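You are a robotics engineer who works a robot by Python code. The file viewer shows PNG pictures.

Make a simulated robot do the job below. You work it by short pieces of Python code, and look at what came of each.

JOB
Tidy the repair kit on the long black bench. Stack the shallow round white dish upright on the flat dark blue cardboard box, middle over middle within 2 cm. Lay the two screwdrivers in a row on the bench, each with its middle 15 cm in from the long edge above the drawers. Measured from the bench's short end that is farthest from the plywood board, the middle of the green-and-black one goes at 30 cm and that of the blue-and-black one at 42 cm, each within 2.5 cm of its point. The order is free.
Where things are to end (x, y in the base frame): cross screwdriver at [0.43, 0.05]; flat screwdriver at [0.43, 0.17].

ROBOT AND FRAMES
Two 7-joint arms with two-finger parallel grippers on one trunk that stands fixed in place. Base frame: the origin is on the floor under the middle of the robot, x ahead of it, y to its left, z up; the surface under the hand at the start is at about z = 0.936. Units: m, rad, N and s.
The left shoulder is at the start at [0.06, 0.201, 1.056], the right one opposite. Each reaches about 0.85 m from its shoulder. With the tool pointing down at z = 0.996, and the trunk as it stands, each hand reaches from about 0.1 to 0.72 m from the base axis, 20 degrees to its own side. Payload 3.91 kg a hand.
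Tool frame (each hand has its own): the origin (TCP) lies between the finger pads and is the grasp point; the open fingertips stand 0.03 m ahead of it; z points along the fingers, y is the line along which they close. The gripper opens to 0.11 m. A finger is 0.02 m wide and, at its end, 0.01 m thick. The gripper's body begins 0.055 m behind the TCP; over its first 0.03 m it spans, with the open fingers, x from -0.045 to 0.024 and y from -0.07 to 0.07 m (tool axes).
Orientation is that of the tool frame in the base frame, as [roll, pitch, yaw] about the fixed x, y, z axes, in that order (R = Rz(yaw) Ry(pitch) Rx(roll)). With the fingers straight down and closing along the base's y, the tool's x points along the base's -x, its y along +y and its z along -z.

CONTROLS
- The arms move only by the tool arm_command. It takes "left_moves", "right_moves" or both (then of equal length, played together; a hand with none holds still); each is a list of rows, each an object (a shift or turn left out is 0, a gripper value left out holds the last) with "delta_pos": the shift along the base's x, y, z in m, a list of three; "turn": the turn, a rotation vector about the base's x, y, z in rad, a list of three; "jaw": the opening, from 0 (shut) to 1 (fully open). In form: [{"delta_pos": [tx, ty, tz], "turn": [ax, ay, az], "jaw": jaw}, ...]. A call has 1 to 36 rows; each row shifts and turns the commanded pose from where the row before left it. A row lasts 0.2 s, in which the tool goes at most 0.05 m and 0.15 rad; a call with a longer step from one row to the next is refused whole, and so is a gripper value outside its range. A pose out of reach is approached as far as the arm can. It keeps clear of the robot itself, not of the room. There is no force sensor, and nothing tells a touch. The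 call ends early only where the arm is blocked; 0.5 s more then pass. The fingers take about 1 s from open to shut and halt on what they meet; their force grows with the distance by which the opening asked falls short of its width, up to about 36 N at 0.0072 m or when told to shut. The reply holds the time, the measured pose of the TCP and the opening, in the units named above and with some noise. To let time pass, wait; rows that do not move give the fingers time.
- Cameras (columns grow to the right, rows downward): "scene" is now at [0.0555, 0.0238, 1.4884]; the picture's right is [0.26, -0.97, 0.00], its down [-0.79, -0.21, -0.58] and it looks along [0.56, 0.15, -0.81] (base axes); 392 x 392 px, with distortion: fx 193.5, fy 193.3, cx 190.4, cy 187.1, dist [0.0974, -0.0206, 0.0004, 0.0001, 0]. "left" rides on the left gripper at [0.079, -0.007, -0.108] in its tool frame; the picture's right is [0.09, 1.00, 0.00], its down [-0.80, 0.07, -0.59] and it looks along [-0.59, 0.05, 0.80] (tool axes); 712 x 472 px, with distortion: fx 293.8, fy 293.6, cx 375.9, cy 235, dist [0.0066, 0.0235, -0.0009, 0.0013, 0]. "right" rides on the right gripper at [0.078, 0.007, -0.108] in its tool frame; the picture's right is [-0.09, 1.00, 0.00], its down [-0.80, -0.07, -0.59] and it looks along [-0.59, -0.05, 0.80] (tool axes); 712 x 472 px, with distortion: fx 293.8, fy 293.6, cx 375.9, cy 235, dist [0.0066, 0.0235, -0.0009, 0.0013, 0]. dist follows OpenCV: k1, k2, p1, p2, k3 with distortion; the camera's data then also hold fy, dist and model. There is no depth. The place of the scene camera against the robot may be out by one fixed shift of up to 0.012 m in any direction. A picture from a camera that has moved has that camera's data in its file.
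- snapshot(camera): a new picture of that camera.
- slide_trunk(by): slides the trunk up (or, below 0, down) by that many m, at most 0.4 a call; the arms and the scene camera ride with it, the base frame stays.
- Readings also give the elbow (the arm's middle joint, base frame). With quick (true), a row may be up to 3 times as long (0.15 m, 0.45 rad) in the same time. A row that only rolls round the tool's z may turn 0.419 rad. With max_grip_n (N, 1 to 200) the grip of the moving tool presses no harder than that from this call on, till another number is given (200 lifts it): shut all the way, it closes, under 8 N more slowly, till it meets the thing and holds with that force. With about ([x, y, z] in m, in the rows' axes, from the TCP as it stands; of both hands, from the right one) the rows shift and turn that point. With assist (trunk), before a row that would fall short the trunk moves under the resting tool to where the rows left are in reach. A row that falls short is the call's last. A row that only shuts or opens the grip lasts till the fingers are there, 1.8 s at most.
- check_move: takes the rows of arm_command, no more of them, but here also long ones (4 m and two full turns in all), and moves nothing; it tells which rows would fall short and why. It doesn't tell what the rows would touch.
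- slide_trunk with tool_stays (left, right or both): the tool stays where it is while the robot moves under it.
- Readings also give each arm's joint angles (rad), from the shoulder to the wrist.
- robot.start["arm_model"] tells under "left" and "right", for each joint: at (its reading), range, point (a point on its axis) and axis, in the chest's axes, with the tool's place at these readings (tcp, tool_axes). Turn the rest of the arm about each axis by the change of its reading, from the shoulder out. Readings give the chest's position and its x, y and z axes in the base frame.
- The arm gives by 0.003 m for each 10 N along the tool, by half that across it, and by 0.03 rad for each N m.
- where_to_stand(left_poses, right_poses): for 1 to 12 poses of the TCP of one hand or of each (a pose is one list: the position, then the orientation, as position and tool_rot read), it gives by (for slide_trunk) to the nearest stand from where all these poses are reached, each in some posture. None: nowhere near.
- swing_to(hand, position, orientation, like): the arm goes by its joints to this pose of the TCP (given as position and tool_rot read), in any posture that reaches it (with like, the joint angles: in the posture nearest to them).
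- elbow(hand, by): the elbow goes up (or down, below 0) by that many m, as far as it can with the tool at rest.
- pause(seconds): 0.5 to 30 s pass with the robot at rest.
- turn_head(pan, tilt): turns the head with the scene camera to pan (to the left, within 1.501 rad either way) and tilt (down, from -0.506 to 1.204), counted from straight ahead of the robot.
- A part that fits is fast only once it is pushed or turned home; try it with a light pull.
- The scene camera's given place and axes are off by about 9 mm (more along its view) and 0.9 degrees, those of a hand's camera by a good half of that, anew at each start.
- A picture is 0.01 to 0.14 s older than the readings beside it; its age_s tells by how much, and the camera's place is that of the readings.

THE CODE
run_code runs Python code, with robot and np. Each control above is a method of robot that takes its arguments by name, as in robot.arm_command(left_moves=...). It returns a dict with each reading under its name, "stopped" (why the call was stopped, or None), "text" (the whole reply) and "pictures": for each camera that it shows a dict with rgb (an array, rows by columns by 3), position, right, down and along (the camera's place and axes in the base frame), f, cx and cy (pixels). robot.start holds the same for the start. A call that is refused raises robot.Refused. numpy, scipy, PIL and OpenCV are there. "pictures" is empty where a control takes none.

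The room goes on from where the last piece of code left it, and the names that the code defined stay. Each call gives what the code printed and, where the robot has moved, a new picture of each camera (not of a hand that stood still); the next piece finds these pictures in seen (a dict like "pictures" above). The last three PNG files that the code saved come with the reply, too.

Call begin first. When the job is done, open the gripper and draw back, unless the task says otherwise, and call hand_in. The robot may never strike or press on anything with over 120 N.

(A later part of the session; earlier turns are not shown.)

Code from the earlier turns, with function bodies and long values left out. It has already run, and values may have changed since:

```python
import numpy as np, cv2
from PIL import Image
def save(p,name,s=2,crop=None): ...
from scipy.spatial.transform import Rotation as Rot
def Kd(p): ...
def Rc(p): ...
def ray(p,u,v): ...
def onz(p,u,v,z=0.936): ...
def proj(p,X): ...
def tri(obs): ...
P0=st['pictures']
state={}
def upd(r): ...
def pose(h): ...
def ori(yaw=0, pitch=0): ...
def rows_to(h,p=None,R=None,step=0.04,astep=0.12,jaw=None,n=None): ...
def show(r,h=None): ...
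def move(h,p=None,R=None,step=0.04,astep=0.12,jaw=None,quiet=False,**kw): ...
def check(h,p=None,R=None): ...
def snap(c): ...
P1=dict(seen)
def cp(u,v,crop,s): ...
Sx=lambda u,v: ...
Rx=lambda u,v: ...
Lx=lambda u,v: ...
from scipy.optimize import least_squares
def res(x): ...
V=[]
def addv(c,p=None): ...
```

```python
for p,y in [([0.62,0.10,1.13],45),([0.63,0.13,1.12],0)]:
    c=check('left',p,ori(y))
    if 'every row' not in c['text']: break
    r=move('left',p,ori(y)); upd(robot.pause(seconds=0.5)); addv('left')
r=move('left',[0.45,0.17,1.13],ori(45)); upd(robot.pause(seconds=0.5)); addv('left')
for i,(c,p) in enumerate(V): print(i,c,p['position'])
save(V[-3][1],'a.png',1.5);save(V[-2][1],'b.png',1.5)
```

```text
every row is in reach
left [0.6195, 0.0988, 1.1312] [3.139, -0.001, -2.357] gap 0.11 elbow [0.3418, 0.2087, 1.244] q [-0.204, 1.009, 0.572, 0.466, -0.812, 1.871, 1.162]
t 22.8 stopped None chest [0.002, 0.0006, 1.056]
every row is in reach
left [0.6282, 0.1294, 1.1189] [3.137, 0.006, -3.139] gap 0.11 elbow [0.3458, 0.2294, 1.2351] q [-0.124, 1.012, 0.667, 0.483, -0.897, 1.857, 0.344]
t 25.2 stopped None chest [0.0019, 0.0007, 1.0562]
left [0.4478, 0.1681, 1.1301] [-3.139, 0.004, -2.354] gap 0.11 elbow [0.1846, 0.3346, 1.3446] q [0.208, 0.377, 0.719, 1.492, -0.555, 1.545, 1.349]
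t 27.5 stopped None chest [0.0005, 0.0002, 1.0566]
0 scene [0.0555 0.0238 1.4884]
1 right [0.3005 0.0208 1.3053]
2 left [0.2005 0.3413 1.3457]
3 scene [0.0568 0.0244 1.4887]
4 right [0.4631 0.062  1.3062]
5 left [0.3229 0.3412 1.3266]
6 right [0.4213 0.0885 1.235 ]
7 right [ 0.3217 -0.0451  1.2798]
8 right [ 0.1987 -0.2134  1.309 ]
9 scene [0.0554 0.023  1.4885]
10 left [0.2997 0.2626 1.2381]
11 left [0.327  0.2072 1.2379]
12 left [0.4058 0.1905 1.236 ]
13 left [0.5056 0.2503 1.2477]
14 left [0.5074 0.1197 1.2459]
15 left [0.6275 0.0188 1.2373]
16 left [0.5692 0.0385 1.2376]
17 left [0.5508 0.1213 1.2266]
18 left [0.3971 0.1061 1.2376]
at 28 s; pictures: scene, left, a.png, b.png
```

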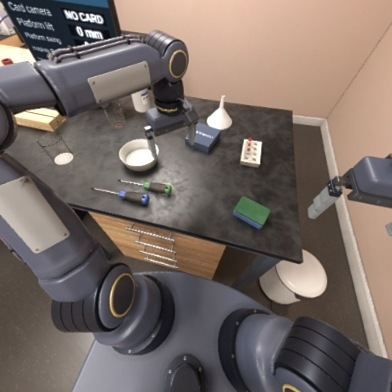

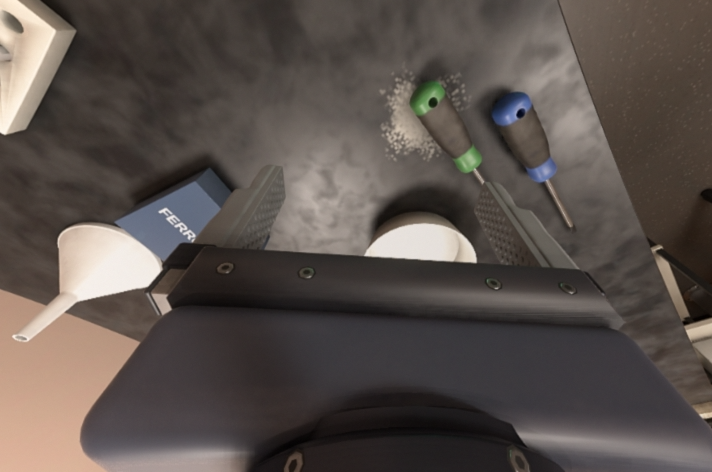

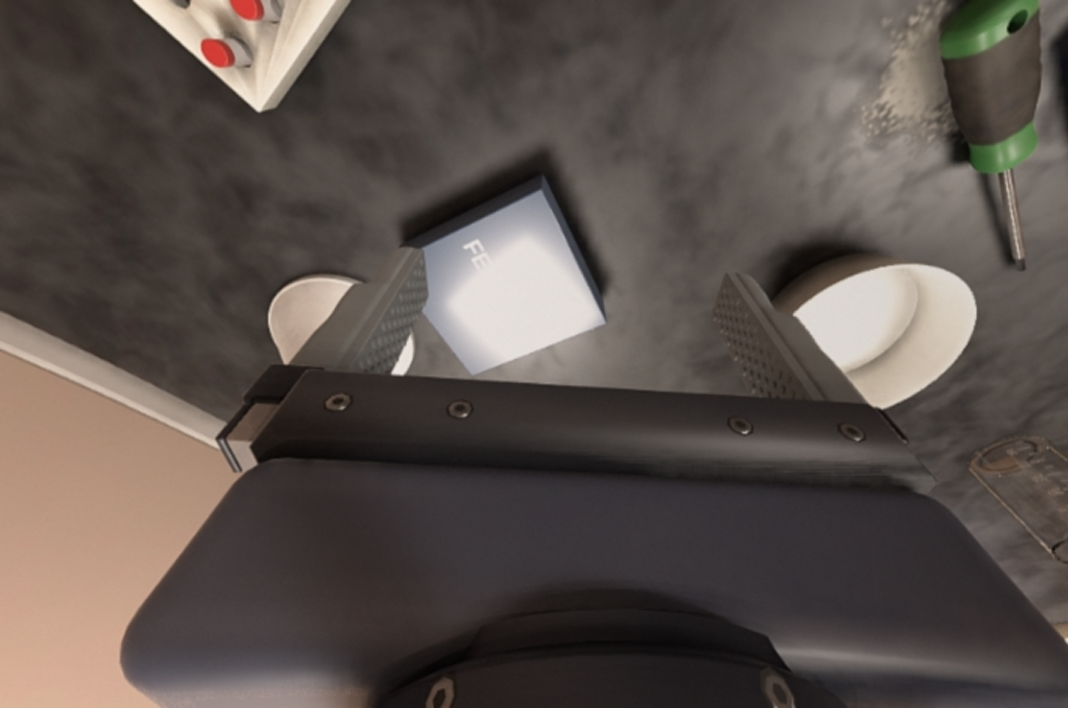

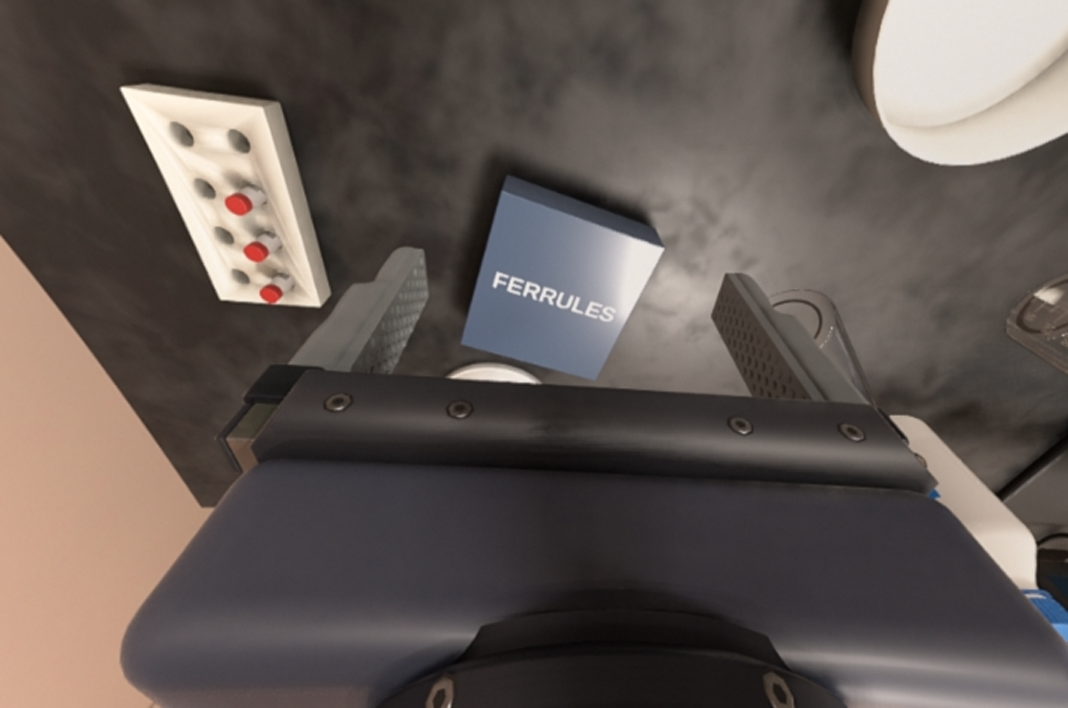

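```python
h=lambda u,v:((u+.5)/1.5-.5,(v+.5)/1.5-.5)
l4=lambda u,v:Lx(u,v)[1:]; r4=lambda u,v:Rx(u,v)[1:]; s5=lambda u,v:Sx(u,v)[1:]
O={2:dict(btip=(439.5,150),gtip=(386.5,182),bhole=(297,143)),
5:dict(btip=l4(1066,221),gtip=l4(797,411),bhole=l4(341,139),ghole=l4(148,354)),
10:dict(btip=h(843,146),gtip=h(712,223),bhole=h(533,120),ghole=h(436,208)),
11:dict(gtip=h(626,301),bhole=h(588,113),ghole=h(441,92),nrT=h(71,223),nlT=h(227,349),flT=h(118,400),nrB=h(116,206),nlB=h(250,325)),
12:dict(btip=(404,251),gtip=(366,204),bhole=(442.5,98.5),ghole=(388,5)),
13:dict(gtip=h(685,242),bhole=h(870,37)),
14:dict(gtip=h(652,375),ghole=h(725,171),bhole=h(776,264),nlT=h(302,146),flT=h(37,50),nlB=h(325,133)),
15:dict(frT=(227,58),nrT=(366,111),nlT=(335,208),flT=(221,175),nrB=(367,102)),
16:dict(nrT=h(540,189),nlT=h(606,322),flT=h(473,374),nrB=h(543,175),gtip=h(1022,270),ghole=h(1018,20)),
17:dict(nrT=h(503,191),nrB=h(507,175),nlT=h(664,248),flT=h(595,379),frT=h(462,344)),
18:dict(ghole=(433,101),bhole=(521,113),btip=(573,229),nrT=(195,180),nrB=(210,168)),
1:dict(gtip=(710,81),bhole=(627,30),ghole=(540.5,103.5)),
4:dict(nrT=r4(205,183),nrB=r4(197,138),frT=r4(130,478),flT=r4(415,514)),
6:dict(nrT=h(593,359),nrB=h(591,334),nlT=h(729,377),nlB=h(718,348)),
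7:dict(ghole=h(951,111)),
8:dict(corner=(355,96)),
3:dict(nrT=s5(742,484),nrB=s5(741,515),frT=s5(803,402),nlT=s5(627,443),flT=s5(693,364),btip=s5(157,692),gtip=s5(288,652),ghole=s5(533,686),bhole=s5(421,735)),
0:dict(corner=(302,261))}
CAL={c:np.zeros(6) for c in('left','right','scene')}
def corr(c,p,x=None):
    x=CAL[c] if x is None else x
    R=Rc(p); q=dict(p); q['position']=np.array(p['position'])+R@x[:3]
    R2=R@Rot.from_rotvec(x[3:]).as_matrix()
    q['right'],q['down'],q['along']=R2.T; return q
names=sorted({n for o in O.values() for n in o})
X0=np.array([tri([(V[i][1],*o[n]) for i,o in O.items() if n in o])[0] for n in names])
cams=['left','right','scene']; vid=list(O)
def res(x,pr=False):
    out=[]
    X=x[18:18+3*len(names)].reshape(-1,3); E=x[18+3*len(names):].reshape(-1,6)
    for k,(i,o) in enumerate(O.items()):
        c,p=V[i]; q=corr(c,p,x[6*cams.index(c):6*cams.index(c)+6]+E[k])
        for n,uv in o.items():
            e=proj(q,X[names.index(n)])-uv; out+=list(e/0.8)
            if pr: print(i,n,e.round(1),end='; ')
        out+=list(E[k]/np.array([.0007]*3+[.002]*3))
    for j,s in enumerate([.004,.004,.01]):
        out+=list(x[6*j:6*j+3]/s)+list(x[6*j+3:6*j+6]/.008)
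    return np.array(out)
s=least_squares(res,np.r_[np.zeros(18),X0.ravel(),np.zeros(6*len(O))],loss='soft_l1',x_scale=0.01)
res(s.x,True);print()
for j,c in enumerate(cams): CAL[c]=s.x[6*j:6*j+6]; print(c,CAL[c])
PT=dict(zip(names,s.x[18:18+3*len(names)].reshape(-1,3)))
for n in PT: print(n,PT[n])
```

```text
2 btip [-0.  0.]; 2 gtip [0.5 0.2]; 2 bhole [-0.1  0.3]; 5 btip [-0.  -0.1]; 5 gtip [ 0.  -0.1]; 5 bhole [ 0.  -0.3]; 5 ghole [ 0.1 -0.1]; 10 btip [-0.1 -0.3]; 10 gtip [-0.6  0.5]; 10 bhole [0.2 0.1]; 10 ghole [0.2 0.1]; 11 gtip [-0.1 -0.2]; 11 bhole [-0.4  0.1]; 11 ghole [ 0.3 -0. ]; 11 nrT [-0.2 -0.1]; 11 nlT [-0.2  0.1]; 11 flT [0.2 0.1]; 11 nrB [-0.   0.3]; 11 nlB [ 0.1 -0.1]; 12 btip [-0.8 -0.7]; 12 gtip [-0.   0.1]; 12 bhole [0.1 0.4]; 12 ghole [-0.1 -0.2]; 13 gtip [-0.2 -0.3]; 13 bhole [0.2 0.2]; 14 gtip [-1.  -0.5]; 14 ghole [ 0.7 -0.2]; 14 bhole [0.1 0.6]; 14 nlT [-0.4  0. ]; 14 flT [ 0.3 -0.2]; 14 nlB [0.4 0.4]; 15 frT [-0.2  0.2]; 15 nrT [-0.5 -0.3]; 15 nlT [-0.2 -0.3]; 15 flT [ 1. -0.]; 15 nrB [-0.2  0.4]; 16 nrT [ 0.2 -0.1]; 16 nlT [ 0.1 -0.1]; 16 flT [-0.6  1.1]; 16 nrB [-0.1 -0.4]; 16 gtip [-0.1 -0.7]; 16 ghole [0.1 0.2]; 17 nrT [-0.6 -0.1]; 17 nrB [ 0.3 -0. ]; 17 nlT [-0.1 -0.4]; 17 flT [0.3 0.7]; 17 frT [-0.  -0.3]; 18 ghole [0.2 0.4]; 18 bhole [ 0.  -0.6]; 18 btip [0.4 1.3]; 18 nrT [0.2 0.6]; 18 nrB [-0.5 -0.4]; 1 gtip [ 4.  -0.7]; 1 bhole [-0.8  0.3]; 1 ghole [-0.3  0.3]; 4 nrT [ 0.9 -0.1]; 4 nrB [0.1 0.1]; 4 frT [-0.2 -0. ]; 4 flT [-1.2  0.1]; 6 nrT [ 0.4 -0.3]; 6 nrB [-0.1 -0.2]; 6 nlT [ 0.6 -0.5]; 6 nlB [-1.2  1.7]; 7 ghole [-0.2  0.2]; 8 corner [-0.  -0.1]; 3 nrT [0.3 0.3]; 3 nrB [-0.3  0.1]; 3 frT [ 0.5 -0.2]; 3 nlT [-0.2 -0.6]; 3 flT [ 0.2 -0.6]; 3 btip [0.  0.3]; 3 gtip [ 0.4 -0.2]; 3 ghole [0.1 0.8]; 3 bhole [-0.6  0.4]; 0 corner [-0.  -0.2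]; 
left [-0.0053  0.0012 -0.0019  0.0006  0.0054  0.0045]
right [-0.0107  0.0011  0.0185 -0.0013  0.0226  0.0004]
scene [ 0.0115  0.0049 -0.0103  0.0045  0.0076 -0.0024]
bhole [0.3449 0.245  0.9561]
btip [0.3483 0.4459 0.9258]
corner [ 0.2805 -0.2468  0.9344]
flT [0.7766 0.1643 0.9587]
frT [0.7495 0.0593 0.958 ]
ghole [0.4007 0.1851 0.9557]
gtip [0.4047 0.3745 0.9291]
nlB [0.6603 0.1928 0.9253]
nlT [0.6612 0.1938 0.9581]
nrB [0.6336 0.0889 0.9257]
nrT [0.6342 0.0887 0.958 ]
at 28 s; pictures: none, as the robot has not moved
```

```python
def tool2cam(hd,p,Xt):
    pp,R=pose(hd); return proj(p,pp+R.apply(Xt))
F=np.array([[.01,-.055,.03],[-.01,-.055,.03],[.01,.055,.03],[-.01,.055,.03]])
print(tool2cam('left',V[-1][1],F)); print(tool2cam('left',corr('left',V[-1][1]),F))
print(tool2cam('right',V[8][1],F)); print(tool2cam('right',corr('right',V[8][1]),F))
a=cv2.resize(V[17][1]['rgb'][150:240,240:520],None,fx=5,fy=5,interpolation=cv2.INTER_CUBIC)
b=cv2.resize(V[6][1]['rgb'][140:230,240:520],None,fx=5,fy=5,interpolation=cv2.INTER_CUBIC)
Image.fromarray(np.vstack([a,b])).save('f.png')
for p,R in [([0.45,0.25,1.12],ori(0,-25)),([0.42,0.25,1.10],ori(0,25))]:
    print(R.apply([0,0,1]))
    c=check('left',p,R)
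    if 'every row' not in c['text']: continue
    r=move('left',p,R); upd(robot.pause(seconds=0.5)); addv('left')
    save(V[-1][1],'v%d.png'%(len(V)-1),1.5)
```

```text
[[270.7793 177.749 ]
 [275.4019 211.323 ]
 [483.8604 194.7752]
 [472.9293 226.0404]]
[[280.4251 176.6454]
 [284.2863 209.9768]
 [490.5245 192.7324]
 [479.2761 223.7645]]
[[269.7019 191.8701]
 [280.3966 223.2129]
 [481.9599 174.7286]
 [477.3054 208.5446]]
[[270.7529 182.8147]
 [282.3071 219.0495]
 [513.2252 163.7753]
 [504.7504 202.604 ]]
[ 0.4226  0.     -0.9063]
every row is in reach
left [0.4481, 0.249, 1.1203] [-3.141, 0.441, 3.141] gap 0.11 elbow [0.0592, 0.3195, 1.3705] q [0.562, 0.012, 0.705, 1.843, -0.487, 0.929, 0.288]
t 30.0 stopped None chest [0.0005, 0.0003, 1.0566]
[-0.4226  0.     -0.9063]
every row is in reach
left [0.4181, 0.2497, 1.1027] [-3.141, -0.437, 3.141] gap 0.11 elbow [0.2128, 0.3613, 1.3117] q [0.368, 0.501, 0.679, 1.375, -0.489, 1.895, 0.377]
t 32.5 stopped None chest [0.001, 0.0004, 1.0565]
at 33 s; pictures: scene, left, f.png, v19.png, v20.png
```

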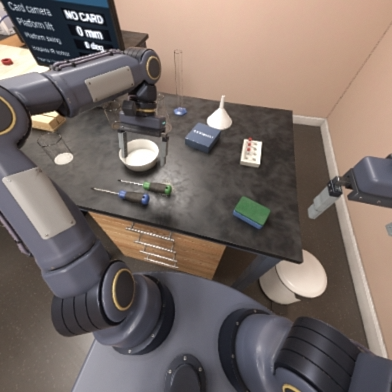

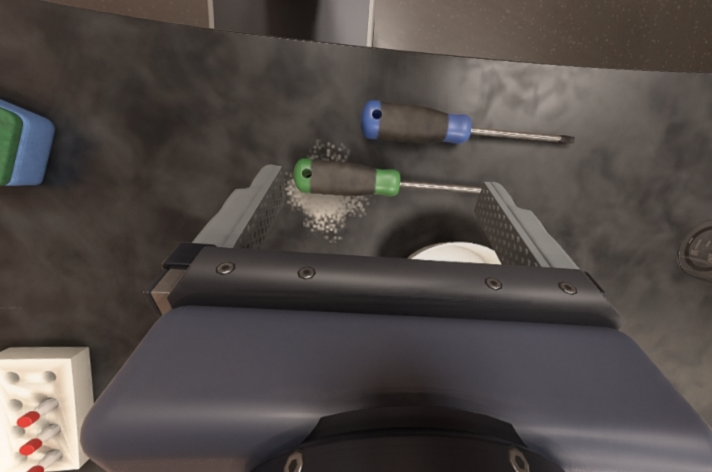

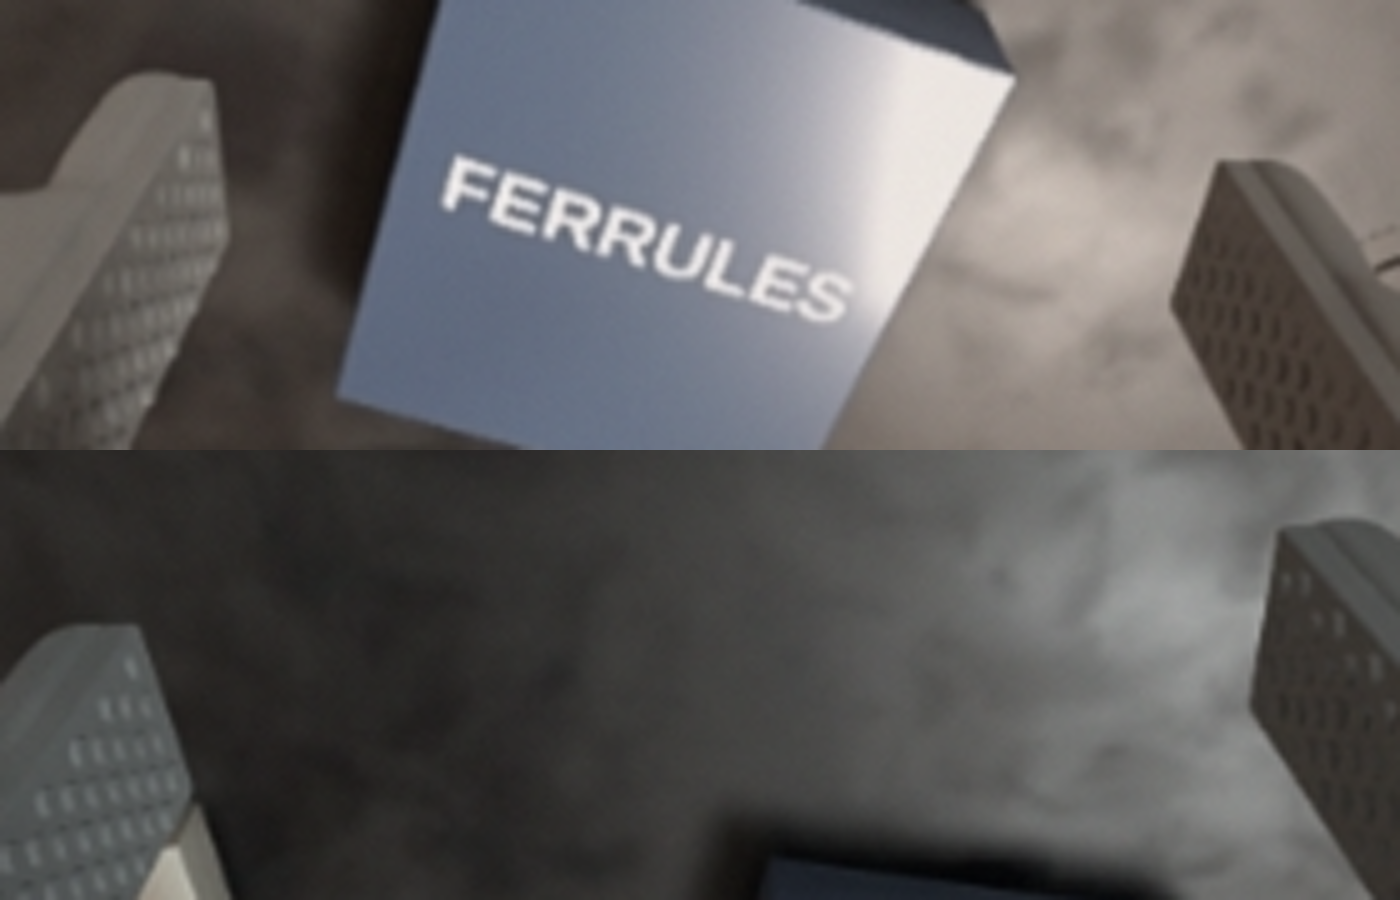

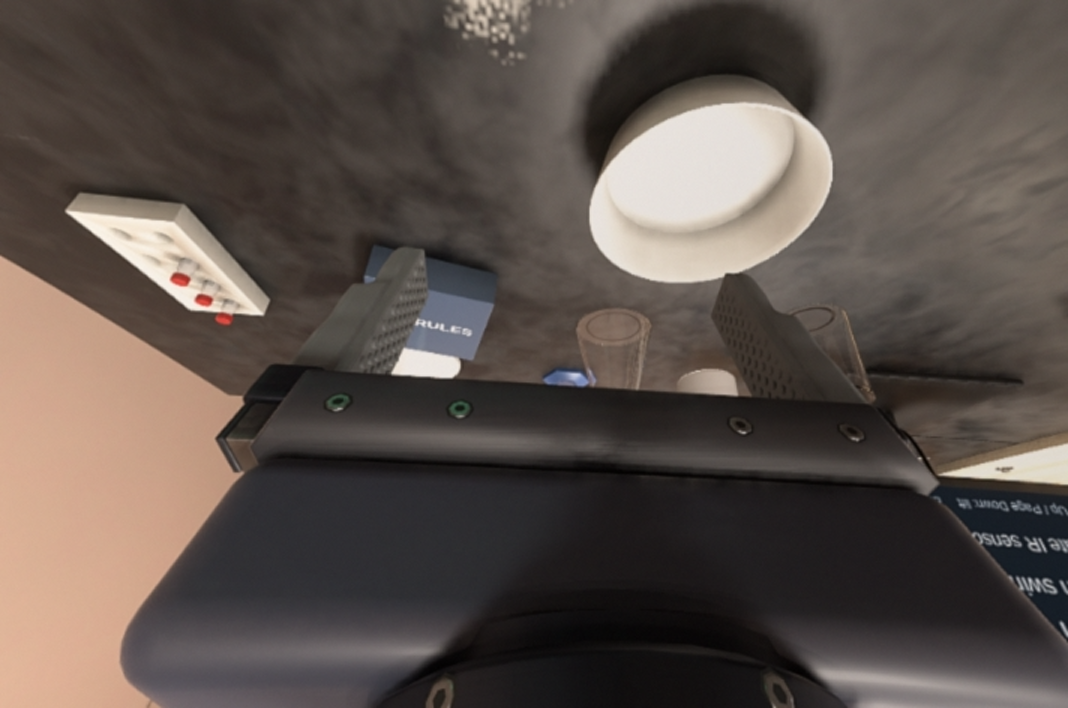

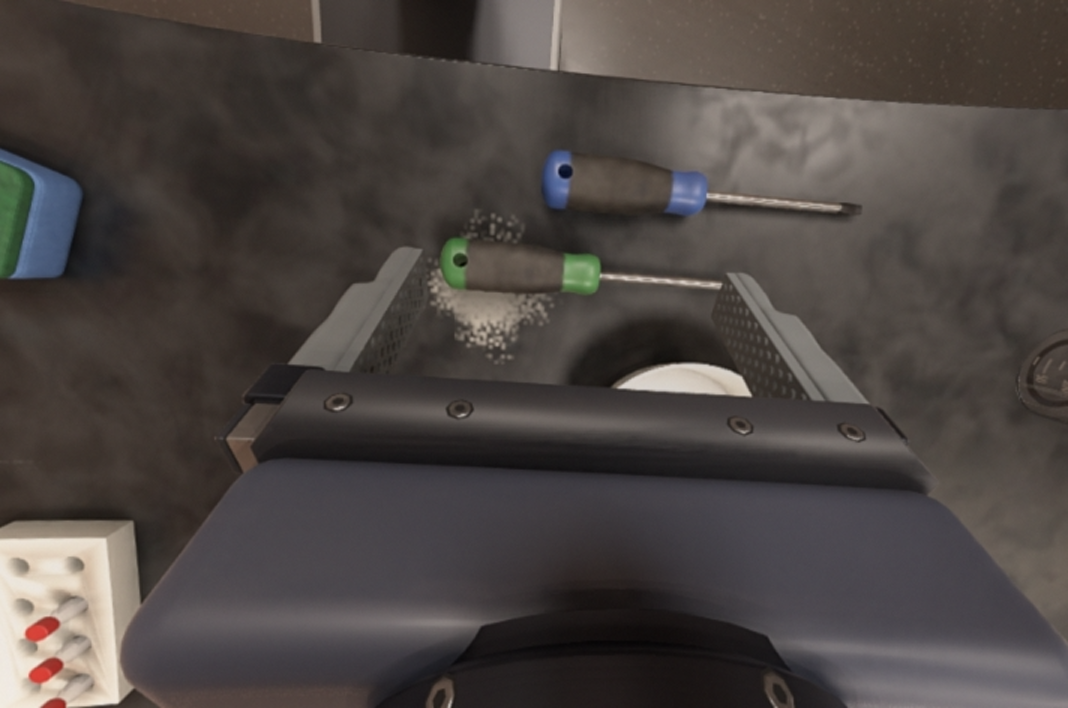

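```python
O[1].pop('gtip',None)
O[19]=dict(nlT=h(493,303),nlB=h(497,274),flT=h(474,358),nrB=h(373,245),nrT=h(364,276))
O[20]=dict(btip=h(861,209),bhole=h(565,171),ghole=h(460,260))
FO={'left':np.array([(282,165.8),(285.4,197.6),(483.8,181.8),(473.8,210.4)]),'right':np.array([(267,174.4),(278,207),(495.4,155),(489.8,190.6)])}
# camera in the tool frame, from readings
def camtool(hd,p,pos,rot):
    R=Rot.from_euler('xyz',rot).as_matrix(); q=dict(p); q['position']=R.T@(np.array(p['position'])-pos)
    q['right'],q['down'],q['along']=(R.T@Rc(p)).T; return q
CT={'left':camtool('left',V[20][1],np.array(state['left_position']),state['left_tool_rot']),'right':camtool('right',V[8][1],np.array(state['right_position']),state['right_tool_rot'])}
print({k:(v['position'],v['along']) for k,v in CT.items()})
def res2(x,pr=False):
    f=x[-3:]; out=list(res(x[:-3],pr))
    F=np.array([[f[0],-f[1],f[2]],[-f[0],-f[1],f[2]],[f[0],f[1],f[2]],[-f[0],f[1],f[2]]])
    for j,c in enumerate(cams[:2]):
        e=proj(corr(c,CT[c],x[6*j:6*j+6]),F)-FO[c]; out+=list(e.ravel()/1.5)
        if pr: print('\n',c,e.round(1).ravel())
    out+=[(f[0]-.01)/.002,(f[1]-.055)/.0005,(f[2]-.03)/.005]
    return np.array(out)
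import re
def res(x,pr=False):
    out=[]
    X=x[18:18+3*len(names)].reshape(-1,3); E=x[18+3*len(names):].reshape(-1,6)
    for k,(i,o) in enumerate(O.items()):
        c,p=V[i]; q=corr(c,p,x[6*cams.index(c):6*cams.index(c)+6]+E[k])
        for n,uv in o.items():
            e=proj(q,X[names.index(n)])-uv; out+=list(e/0.8)
            if pr and np.abs(e).max()>0.9: print(i,n,e.round(1),end='; ')
        out+=list(E[k]/np.array([.0007]*3+[.002]*3))
    for j,s in enumerate([.006,.006,.01]):
        out+=list(x[6*j:6*j+3]/s/np.array([1,1,2.5]))+list(x[6*j+3:6*j+6]/.012)
    return np.array(out)
s=least_squares(res2,np.r_[np.zeros(18),X0.ravel(),np.zeros(6*len(O)),.01,.055,.03],loss='soft_l1',x_scale=0.01)
res2(s.x,True);print('finger',s.x[-3:])
for j,c in enumerate(cams): CAL[c]=s.x[6*j:6*j+6]; print(c,CAL[c])
PT=dict(zip(names,s.x[18:18+3*len(names)].reshape(-1,3)))
for n in PT: print(n,PT[n])
```

```text
{'left': (array([ 0.0772, -0.0069, -0.1066]), array([-0.5935,  0.0537,  0.8031])), 'right': (array([ 0.0772,  0.0074, -0.1086]), array([-0.5909, -0.0529,  0.8049]))}
14 ghole [ 0.9 -0.3]; 18 btip [0.7 1.4]; 6 nlB [-0.6  2. ]; 
 left [ 0.2  0.3  0.3 -0.3  0.6 -0.1  0.6  0.3]

 right [ 0.4 -0.2  0.3  0.1 -0.2  0.1 -0.4  0.2]
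finger [0.0095 0.0552 0.0304]
left [-0.0056  0.0056 -0.0094 -0.0032  0.0063  0.0048]
right [-0.0032  0.0059  0.0099 -0.002   0.0038  0.0002]
scene [ 0.0094  0.0022 -0.0176  0.0084  0.0101 -0.0016]
bhole [0.3453 0.245  0.9649]
btip [0.3485 0.4456 0.9364]
corner [ 0.2795 -0.2457  0.9438]
flT [0.7769 0.1646 0.9675]
frT [0.749  0.0594 0.9679]
ghole [0.401  0.1851 0.9648]
gtip [0.4047 0.3747 0.9392]
nlB [0.6607 0.1932 0.9346]
nlT [0.661  0.1938 0.9677]
nrB [0.6335 0.0892 0.9353]
nrT [0.634  0.089  0.9678]
at 33 s; pictures: none, as the robot has not moved
```

```python
def C(i): return corr(*V[i])
obs=[(C(13),*h(*a)) for a in [(406,165),(641,180),(520,48),(528,294)]]
obs=[]
def contour(i,seed,th=170):
    g=V[i][1]['rgb'].min(2); m=(g>th).astype(np.uint8)
    n,lab=cv2.connectedComponents(m); mm=(lab==lab[seed[1],seed[0]]).astype(np.uint8)
    cs,_=cv2.findContours(mm,cv2.RETR_EXTERNAL,cv2.CHAIN_APPROX_NONE); return max(cs,key=len)[:,0,:].astype(float)
c13=contour(13,(350,110),130); obs+=[(C(13),*a) for a in c13[::12]]
c19=contour(19,(470,110),130); obs+=[(C(19),*a) for a in c19[c19[:,1]>125][::10]]
c5=contour(5,(360,190),150); obs+=[(C(5),*a) for a in c5[c5[:,1]>175][::10]]
c17=contour(17,(640,40),130); obs+=[(C(17),*a) for a in c17[(c17[:,1]>80)&(c17[:,0]<700)][::10]]
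def rr(x): return [np.linalg.norm(onz(p,u,v,x[2])[:2]-x[:2])-x[3] for p,u,v in obs]
s=least_squares(rr,[.5,.34,.98,.07],loss='soft_l1',f_scale=.001);print(s.x,np.std(s.fun)); D=s.x
def circ(c,z,r,n=72):
    a=np.linspace(0,2*np.pi,n); return np.c_[c[0]+r*np.cos(a),c[1]+r*np.sin(a),np.full(n,z)]
def overlay(p,curves,name=None,s=4,crop=(0,0,712,472)):
    im=cv2.resize(np.ascontiguousarray(p['rgb'][crop[1]:crop[3],crop[0]:crop[2]]),None,fx=s,fy=s,interpolation=cv2.INTER_CUBIC)
    cols=[(255,0,0),(0,255,0),(0,128,255),(255,255,0),(255,0,255),(0,255,255)]
    for k,X in enumerate(curves):
        uv=(np.atleast_2d(proj(p,X))-crop[:2]+.5)*s-.5
        for a in uv: cv2.circle(im,tuple(int(round(t)) for t in a),2,cols[k%6],-1)
    if name: Image.fromarray(im).save(name)
    return im
cur=[circ(D,D[2],D[3]),circ(D,.936,.055),circ(D,.942,.05)]
overlay(C(19),cur,'a.png',5,(370,20,580,210)); overlay(C(13),cur,'b.png',5,(250,10,450,210)); overlay(C(6),cur,'c.png',5,(550,0,712,210))
for n,pts in dict(gend=[(5,l4(107,345)),(10,h(418,204)),(20,h(441,263))],bend=[(5,l4(296,137)),(10,h(511,120)),(20,h(543,180))],gj=[(5,l4(468,383)),(10,h(571,215)),(20,h(600,275))],bj=[(5,l4(690,186)),(10,h(682,135)),(20,h(707,197))]).items():
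    print(n,[onz(C(i),*a,0.951 if 'end' in n else .946) for i,a in pts])
print('gw',onz(C(20),*h(490,240),.951),onz(C(20),*h(487,291),.951),'bw',onz(C(20),*h(595,156),.952),onz(C(20),*h(592,212),.952))
```

```text
[0.5504 0.3402 1.0738 0.0872] 0.02727152334488683
gend [array([0.4041, 0.1679, 0.951 ]), array([0.4035, 0.1699, 0.951 ]), array([0.4044, 0.1716, 0.951 ])]
bend [array([0.3482, 0.2295, 0.951 ]), array([0.3478, 0.2312, 0.951 ]), array([0.349 , 0.2332, 0.951 ])]
gj [array([0.4056, 0.2725, 0.946 ]), array([0.4037, 0.2732, 0.946 ]), array([0.4043, 0.2748, 0.946 ])]
bj [array([0.3498, 0.336 , 0.946 ]), array([0.3479, 0.3373, 0.946 ]), array([0.3499, 0.3392, 0.946 ])]
gw [0.3877 0.202  0.951 ] [0.42   0.2015 0.951 ] bw [0.3327 0.2641 0.952 ] [0.3656 0.2653 0.952 ]
at 33 s; pictures: a.png, b.png, c.png
```

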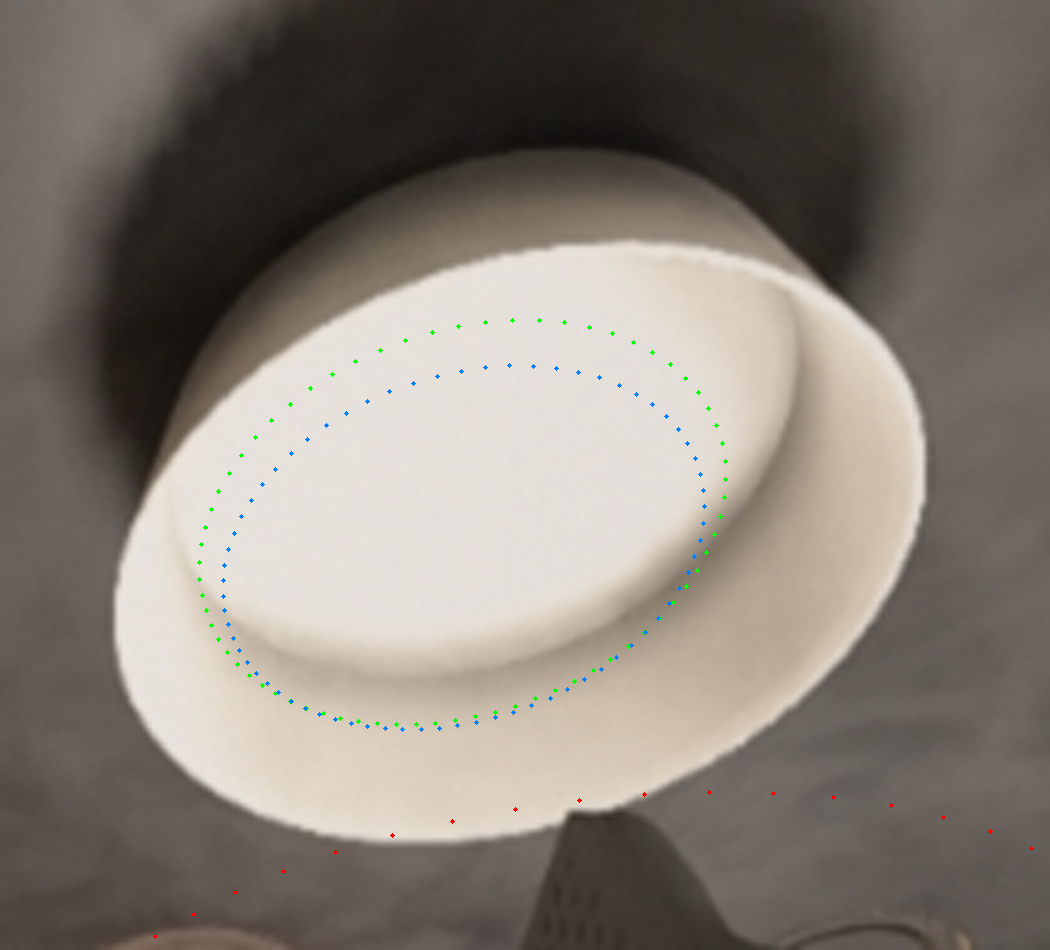

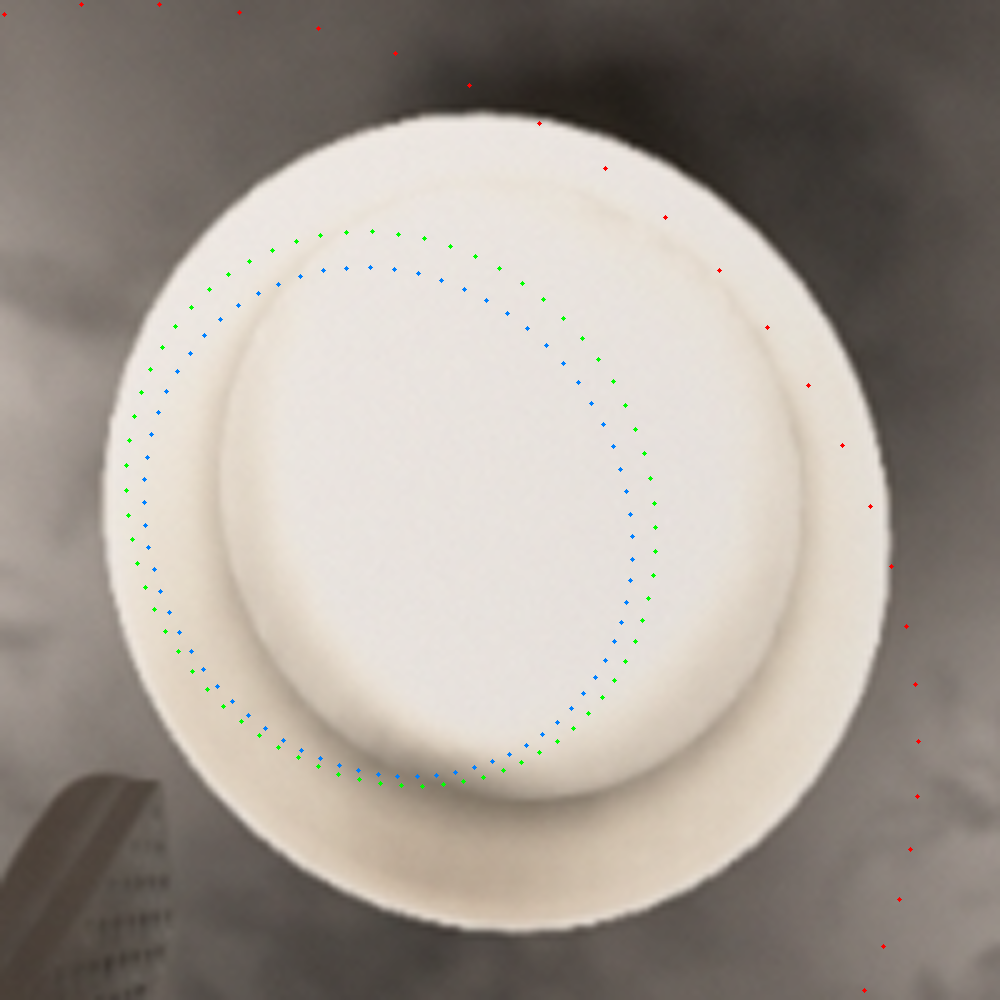

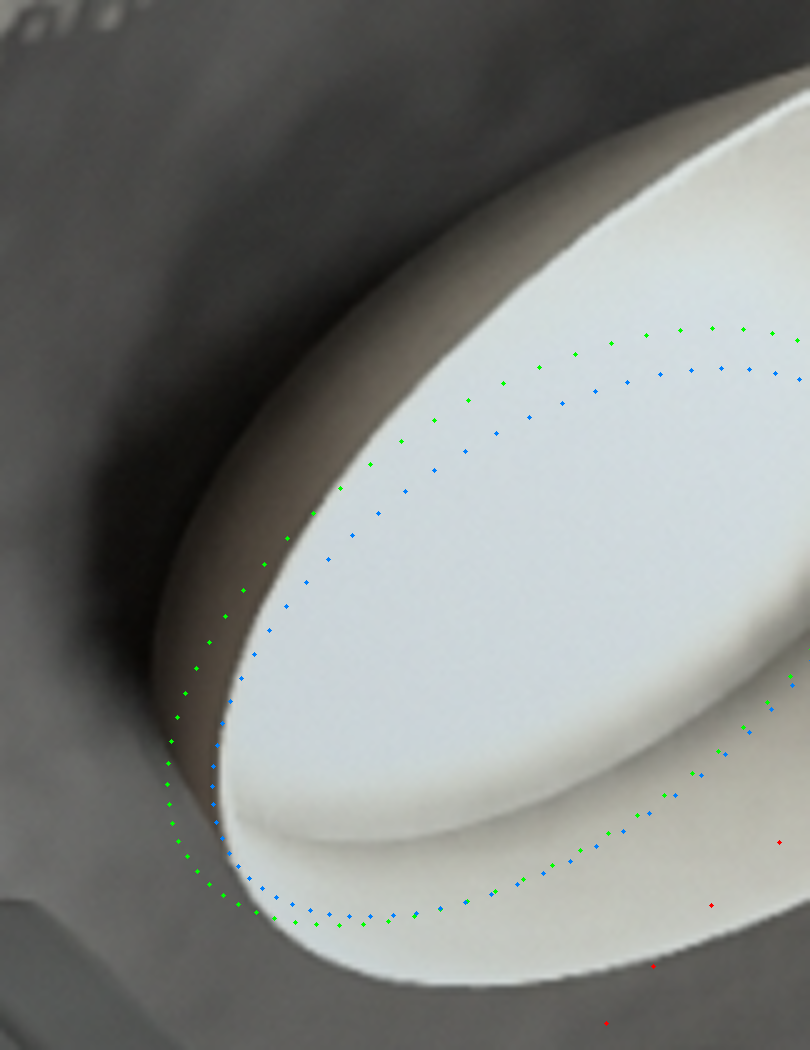

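```python
A=lambda u,v:(C(19),*cp(u,v,(370,20),5)); B=lambda u,v:(C(13),*cp(u,v,(250,10),5)); E_=lambda u,v:(C(6),*cp(u,v,(550,0),5))
def fitc(obs,x0):
    s=least_squares(lambda x:[np.linalg.norm(onz(p,u,v,x[2])[:2]-x[:2])-x[3] for p,u,v in obs],x0);print(s.x,np.std(s.fun)); return s.x
rim=[A(114,620),A(420,843),A(926,470),A(630,241),A(300,341),A(760,733),B(103,500),B(480,111),B(891,550),B(520,933),B(200,242),B(770,240),B(220,810),B(800,810),E_(218,760),E_(480,987),E_(520,287)]
D=fitc(rim,[.52,.34,.98,.07])
cr=[A(410,676),A(798,340),A(700,537),A(230,612),B(219,480),B(803,490),B(535,800),B(490,180),B(300,690),B(720,722),E_(360,842),E_(650,741)]
D2=fitc(cr,[.52,.34,.95,.06])
cur=[circ(D,D[2],D[3]),circ(D2,D2[2],D2[3]),circ(D,.936,.055)]
overlay(C(19),cur,'a.png',5,(370,20,580,210)); overlay(C(6),cur,'c.png',5,(550,0,712,210));
```

```text
[0.5253 0.3354 0.9795 0.0723] 0.00069031027061348
[0.5251 0.3345 0.9376 0.0603] 0.0010330253560101646
at 33 s; pictures: a.png, c.png
```

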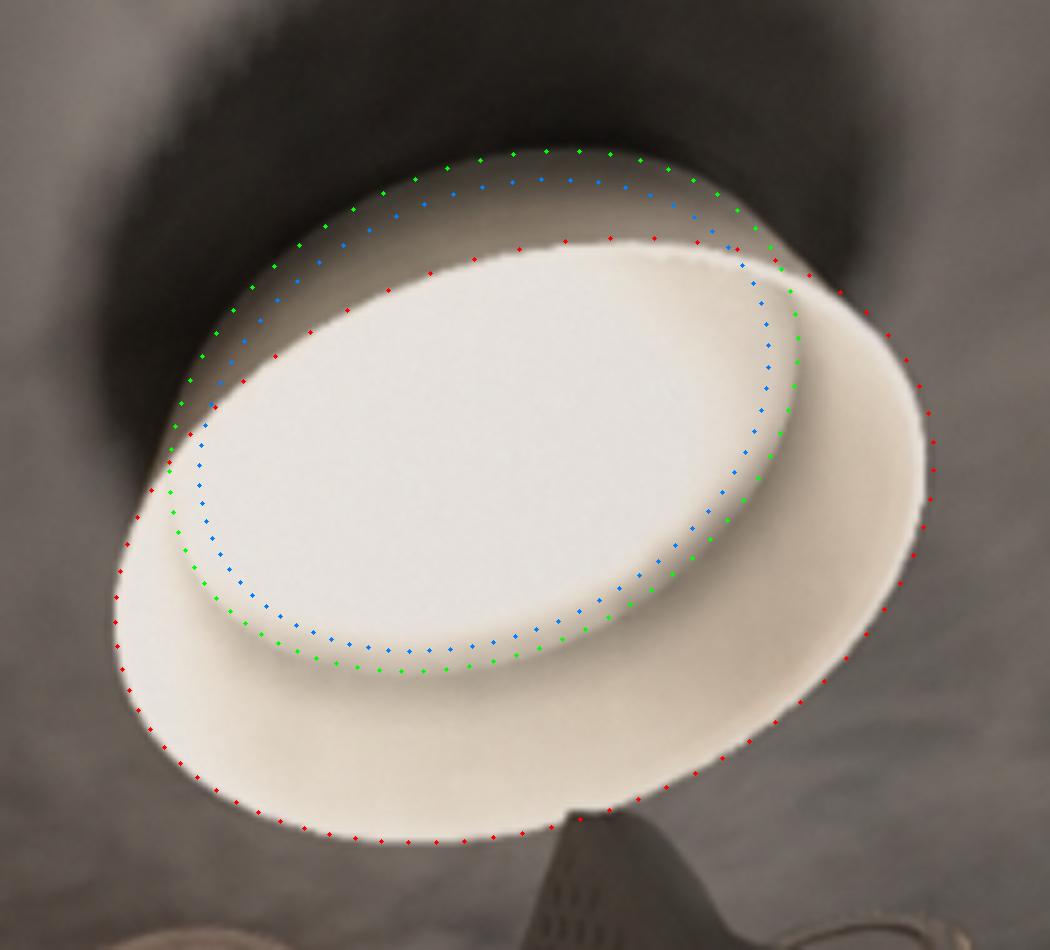

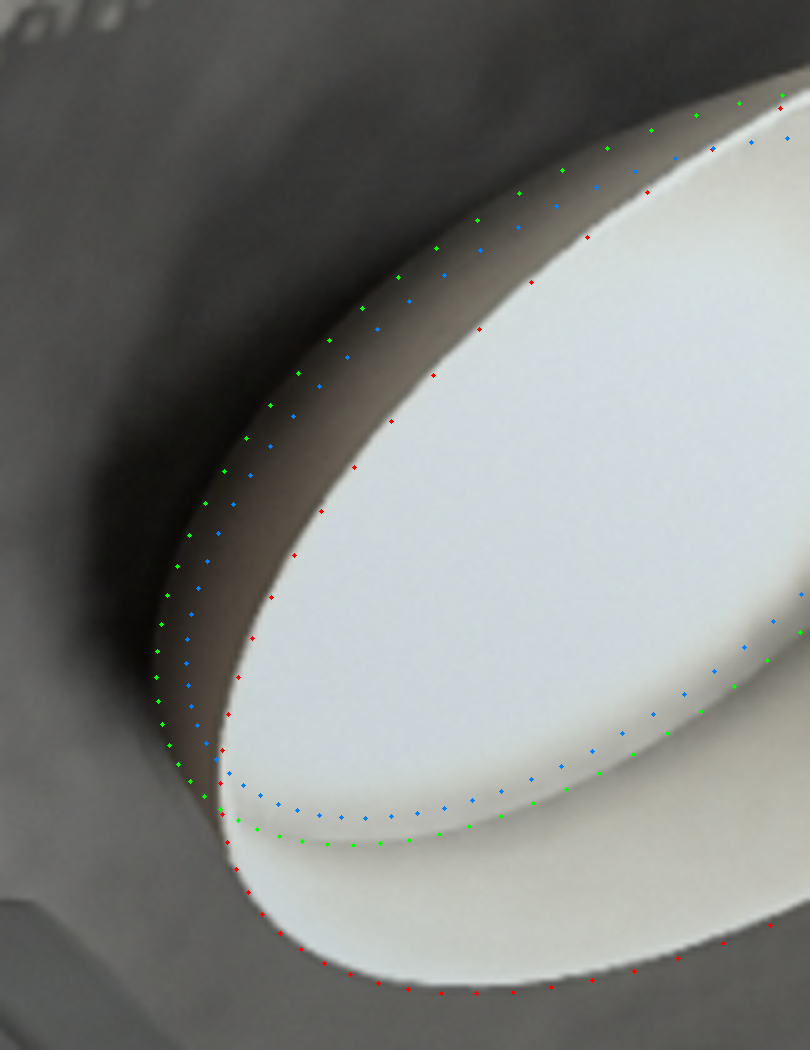

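```python
r=move('left',[0.404,0.215,1.11],ori(0))
check('left',[0.404,0.215,1.10],ori(90))
r=move('left',[0.404,0.215,1.10],ori(90),jaw=0.46)
check('left',[0.404,0.215,0.97],ori(90))
r=move('left',[0.404,0.215,1.02],ori(90),step=0.025); upd(robot.pause(seconds=0.5))
p=corr('left',addv('left'))
def line(a,b,n=12): return np.linspace(a,b,n)
overlay(p,[line([0.404,0.170,0.951],[0.4047,0.3747,0.939]),line([0.379,0.205,0.94],[0.379,0.225,0.94],5),line([0.429,0.205,0.94],[0.429,0.225,0.94],5),line([0.3485,0.231,0.952],[0.3485,0.4456,0.937])],'a.png',2,(100,0,650,330));
```

```text
left [0.4011, 0.2137, 1.1124] [3.139, 0.005, -3.14] gap 0.11 elbow [0.1198, 0.3435, 1.3577] q [0.419, 0.19, 0.747, 1.702, -0.468, 1.431, 0.422]
t 34.1 stopped None chest [0.0002, 0.0002, 1.0565]
every row is in reach
left [0.4019, 0.2141, 1.1012] [3.138, 0.005, -1.566] gap 0.0508 elbow [0.1175, 0.3317, 1.3612] q [0.281, 0.18, 0.572, 1.721, -0.443, 1.396, 1.972]
t 37.3 stopped None chest [0.0006, 0.0003, 1.0562]
every row is in reach
left [0.4013, 0.2129, 1.0221] [3.138, 0.005, -1.568] gap 0.0508 elbow [0.1448, 0.3418, 1.3529] q [0.332, 0.274, 0.562, 1.885, -0.538, 1.168, 2.046]
t 38.5 stopped None chest [0.0007, 0.0003, 1.0568]
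at 39 s; pictures: scene, left, a.png
```

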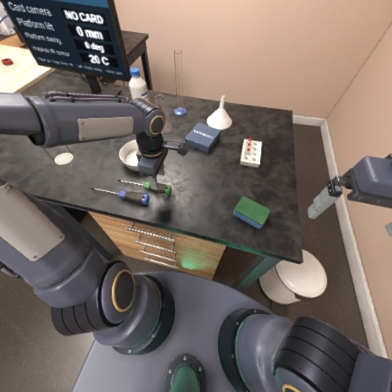

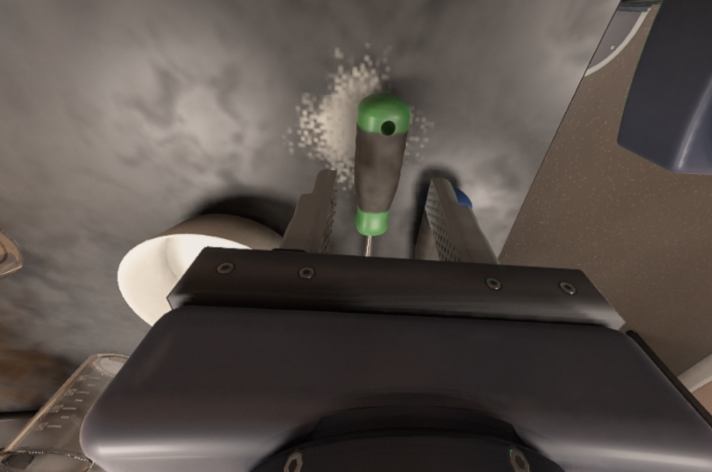

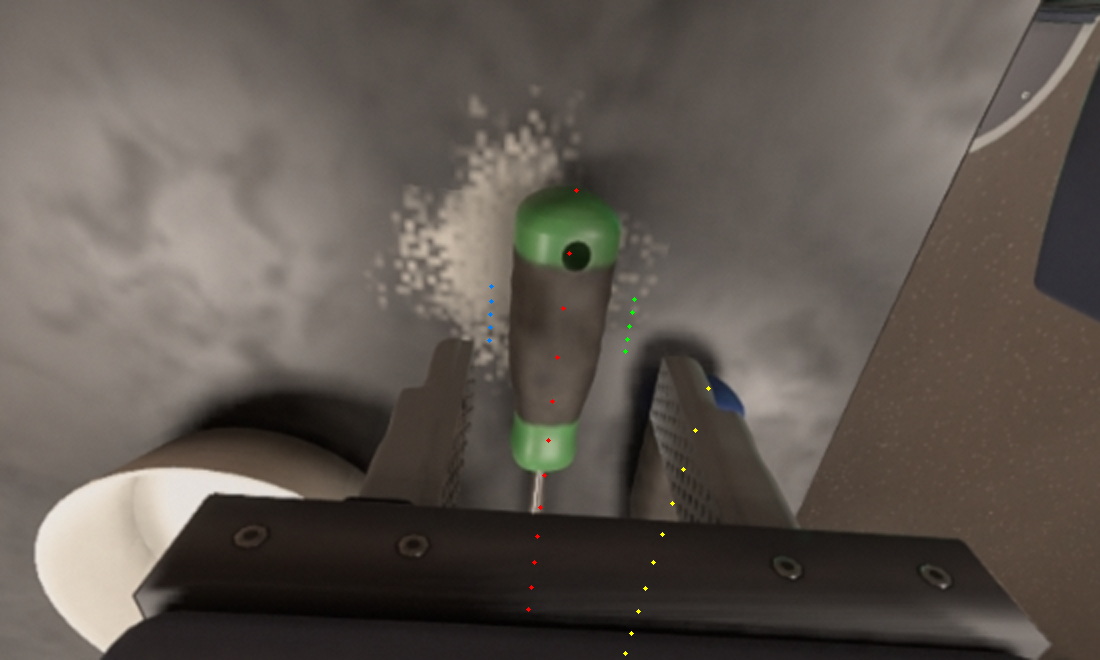

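```python
r=move('left',[0.4045,0.214,0.995],ori(90),step=0.012,resync=True)
r=move('left',[0.4045,0.214,0.971],ori(90),step=0.008,resync=True)
```

```text
left [0.4064, 0.2131, 0.9929] [3.139, -0.003, -1.567] gap 0.0508 elbow [0.1632, 0.3464, 1.3474] q [0.337, 0.326, 0.532, 1.916, -0.578, 1.087, 2.063]
t 40.0 stopped None chest [0.0007, 0.0003, 1.0568]
left [0.4032, 0.2162, 0.9713] [-3.138, 0.002, -1.577] gap 0.0508 elbow [0.1697, 0.3475, 1.3439] q [0.34, 0.354, 0.506, 1.962, -0.62, 1.014, 2.082]
t 41.1 stopped None chest [0.0007, 0.0003, 1.0568]
at 41 s; pictures: scene, left
```

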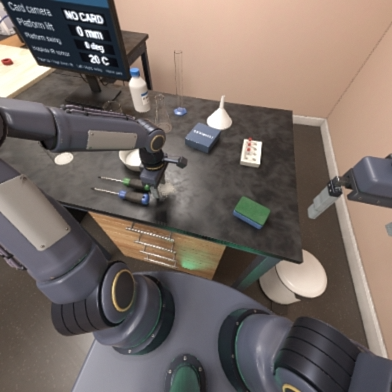

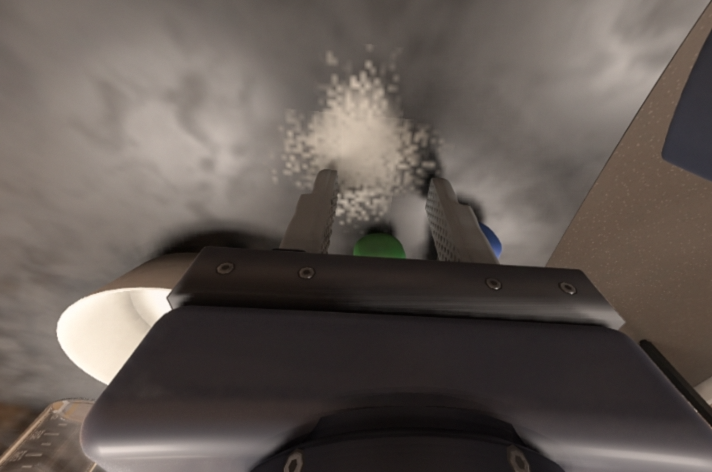

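```python
Pm=dict(seen)
r=move('left',[0.4035,0.215,1.12],ori(90),step=0.025); upd(robot.pause(seconds=1))
p=corr('left',addv('left'))
sc=snap('scene')
a=cv2.resize(V[9][1]['rgb'][130:230,70:210],None,fx=5,fy=5,interpolation=cv2.INTER_CUBIC)
b=cv2.resize(Pm['scene']['rgb'][130:230,70:210],None,fx=5,fy=5,interpolation=cv2.INTER_CUBIC)
c=cv2.resize(sc['rgb'][130:230,70:210],None,fx=5,fy=5,interpolation=cv2.INTER_CUBIC)
Image.fromarray(np.vstack([a,b,c])).save('s.png')
```

```text
left [0.4029, 0.217, 1.1191] [-3.137, -0.003, -1.577] gap 0.0508 elbow [0.1138, 0.3284, 1.3644] q [0.271, 0.161, 0.564, 1.681, -0.424, 1.438, 1.936]
t 42.8 stopped None chest [0.0006, 0.0003, 1.0568]
at 44 s; pictures: scene, left, s.png
```

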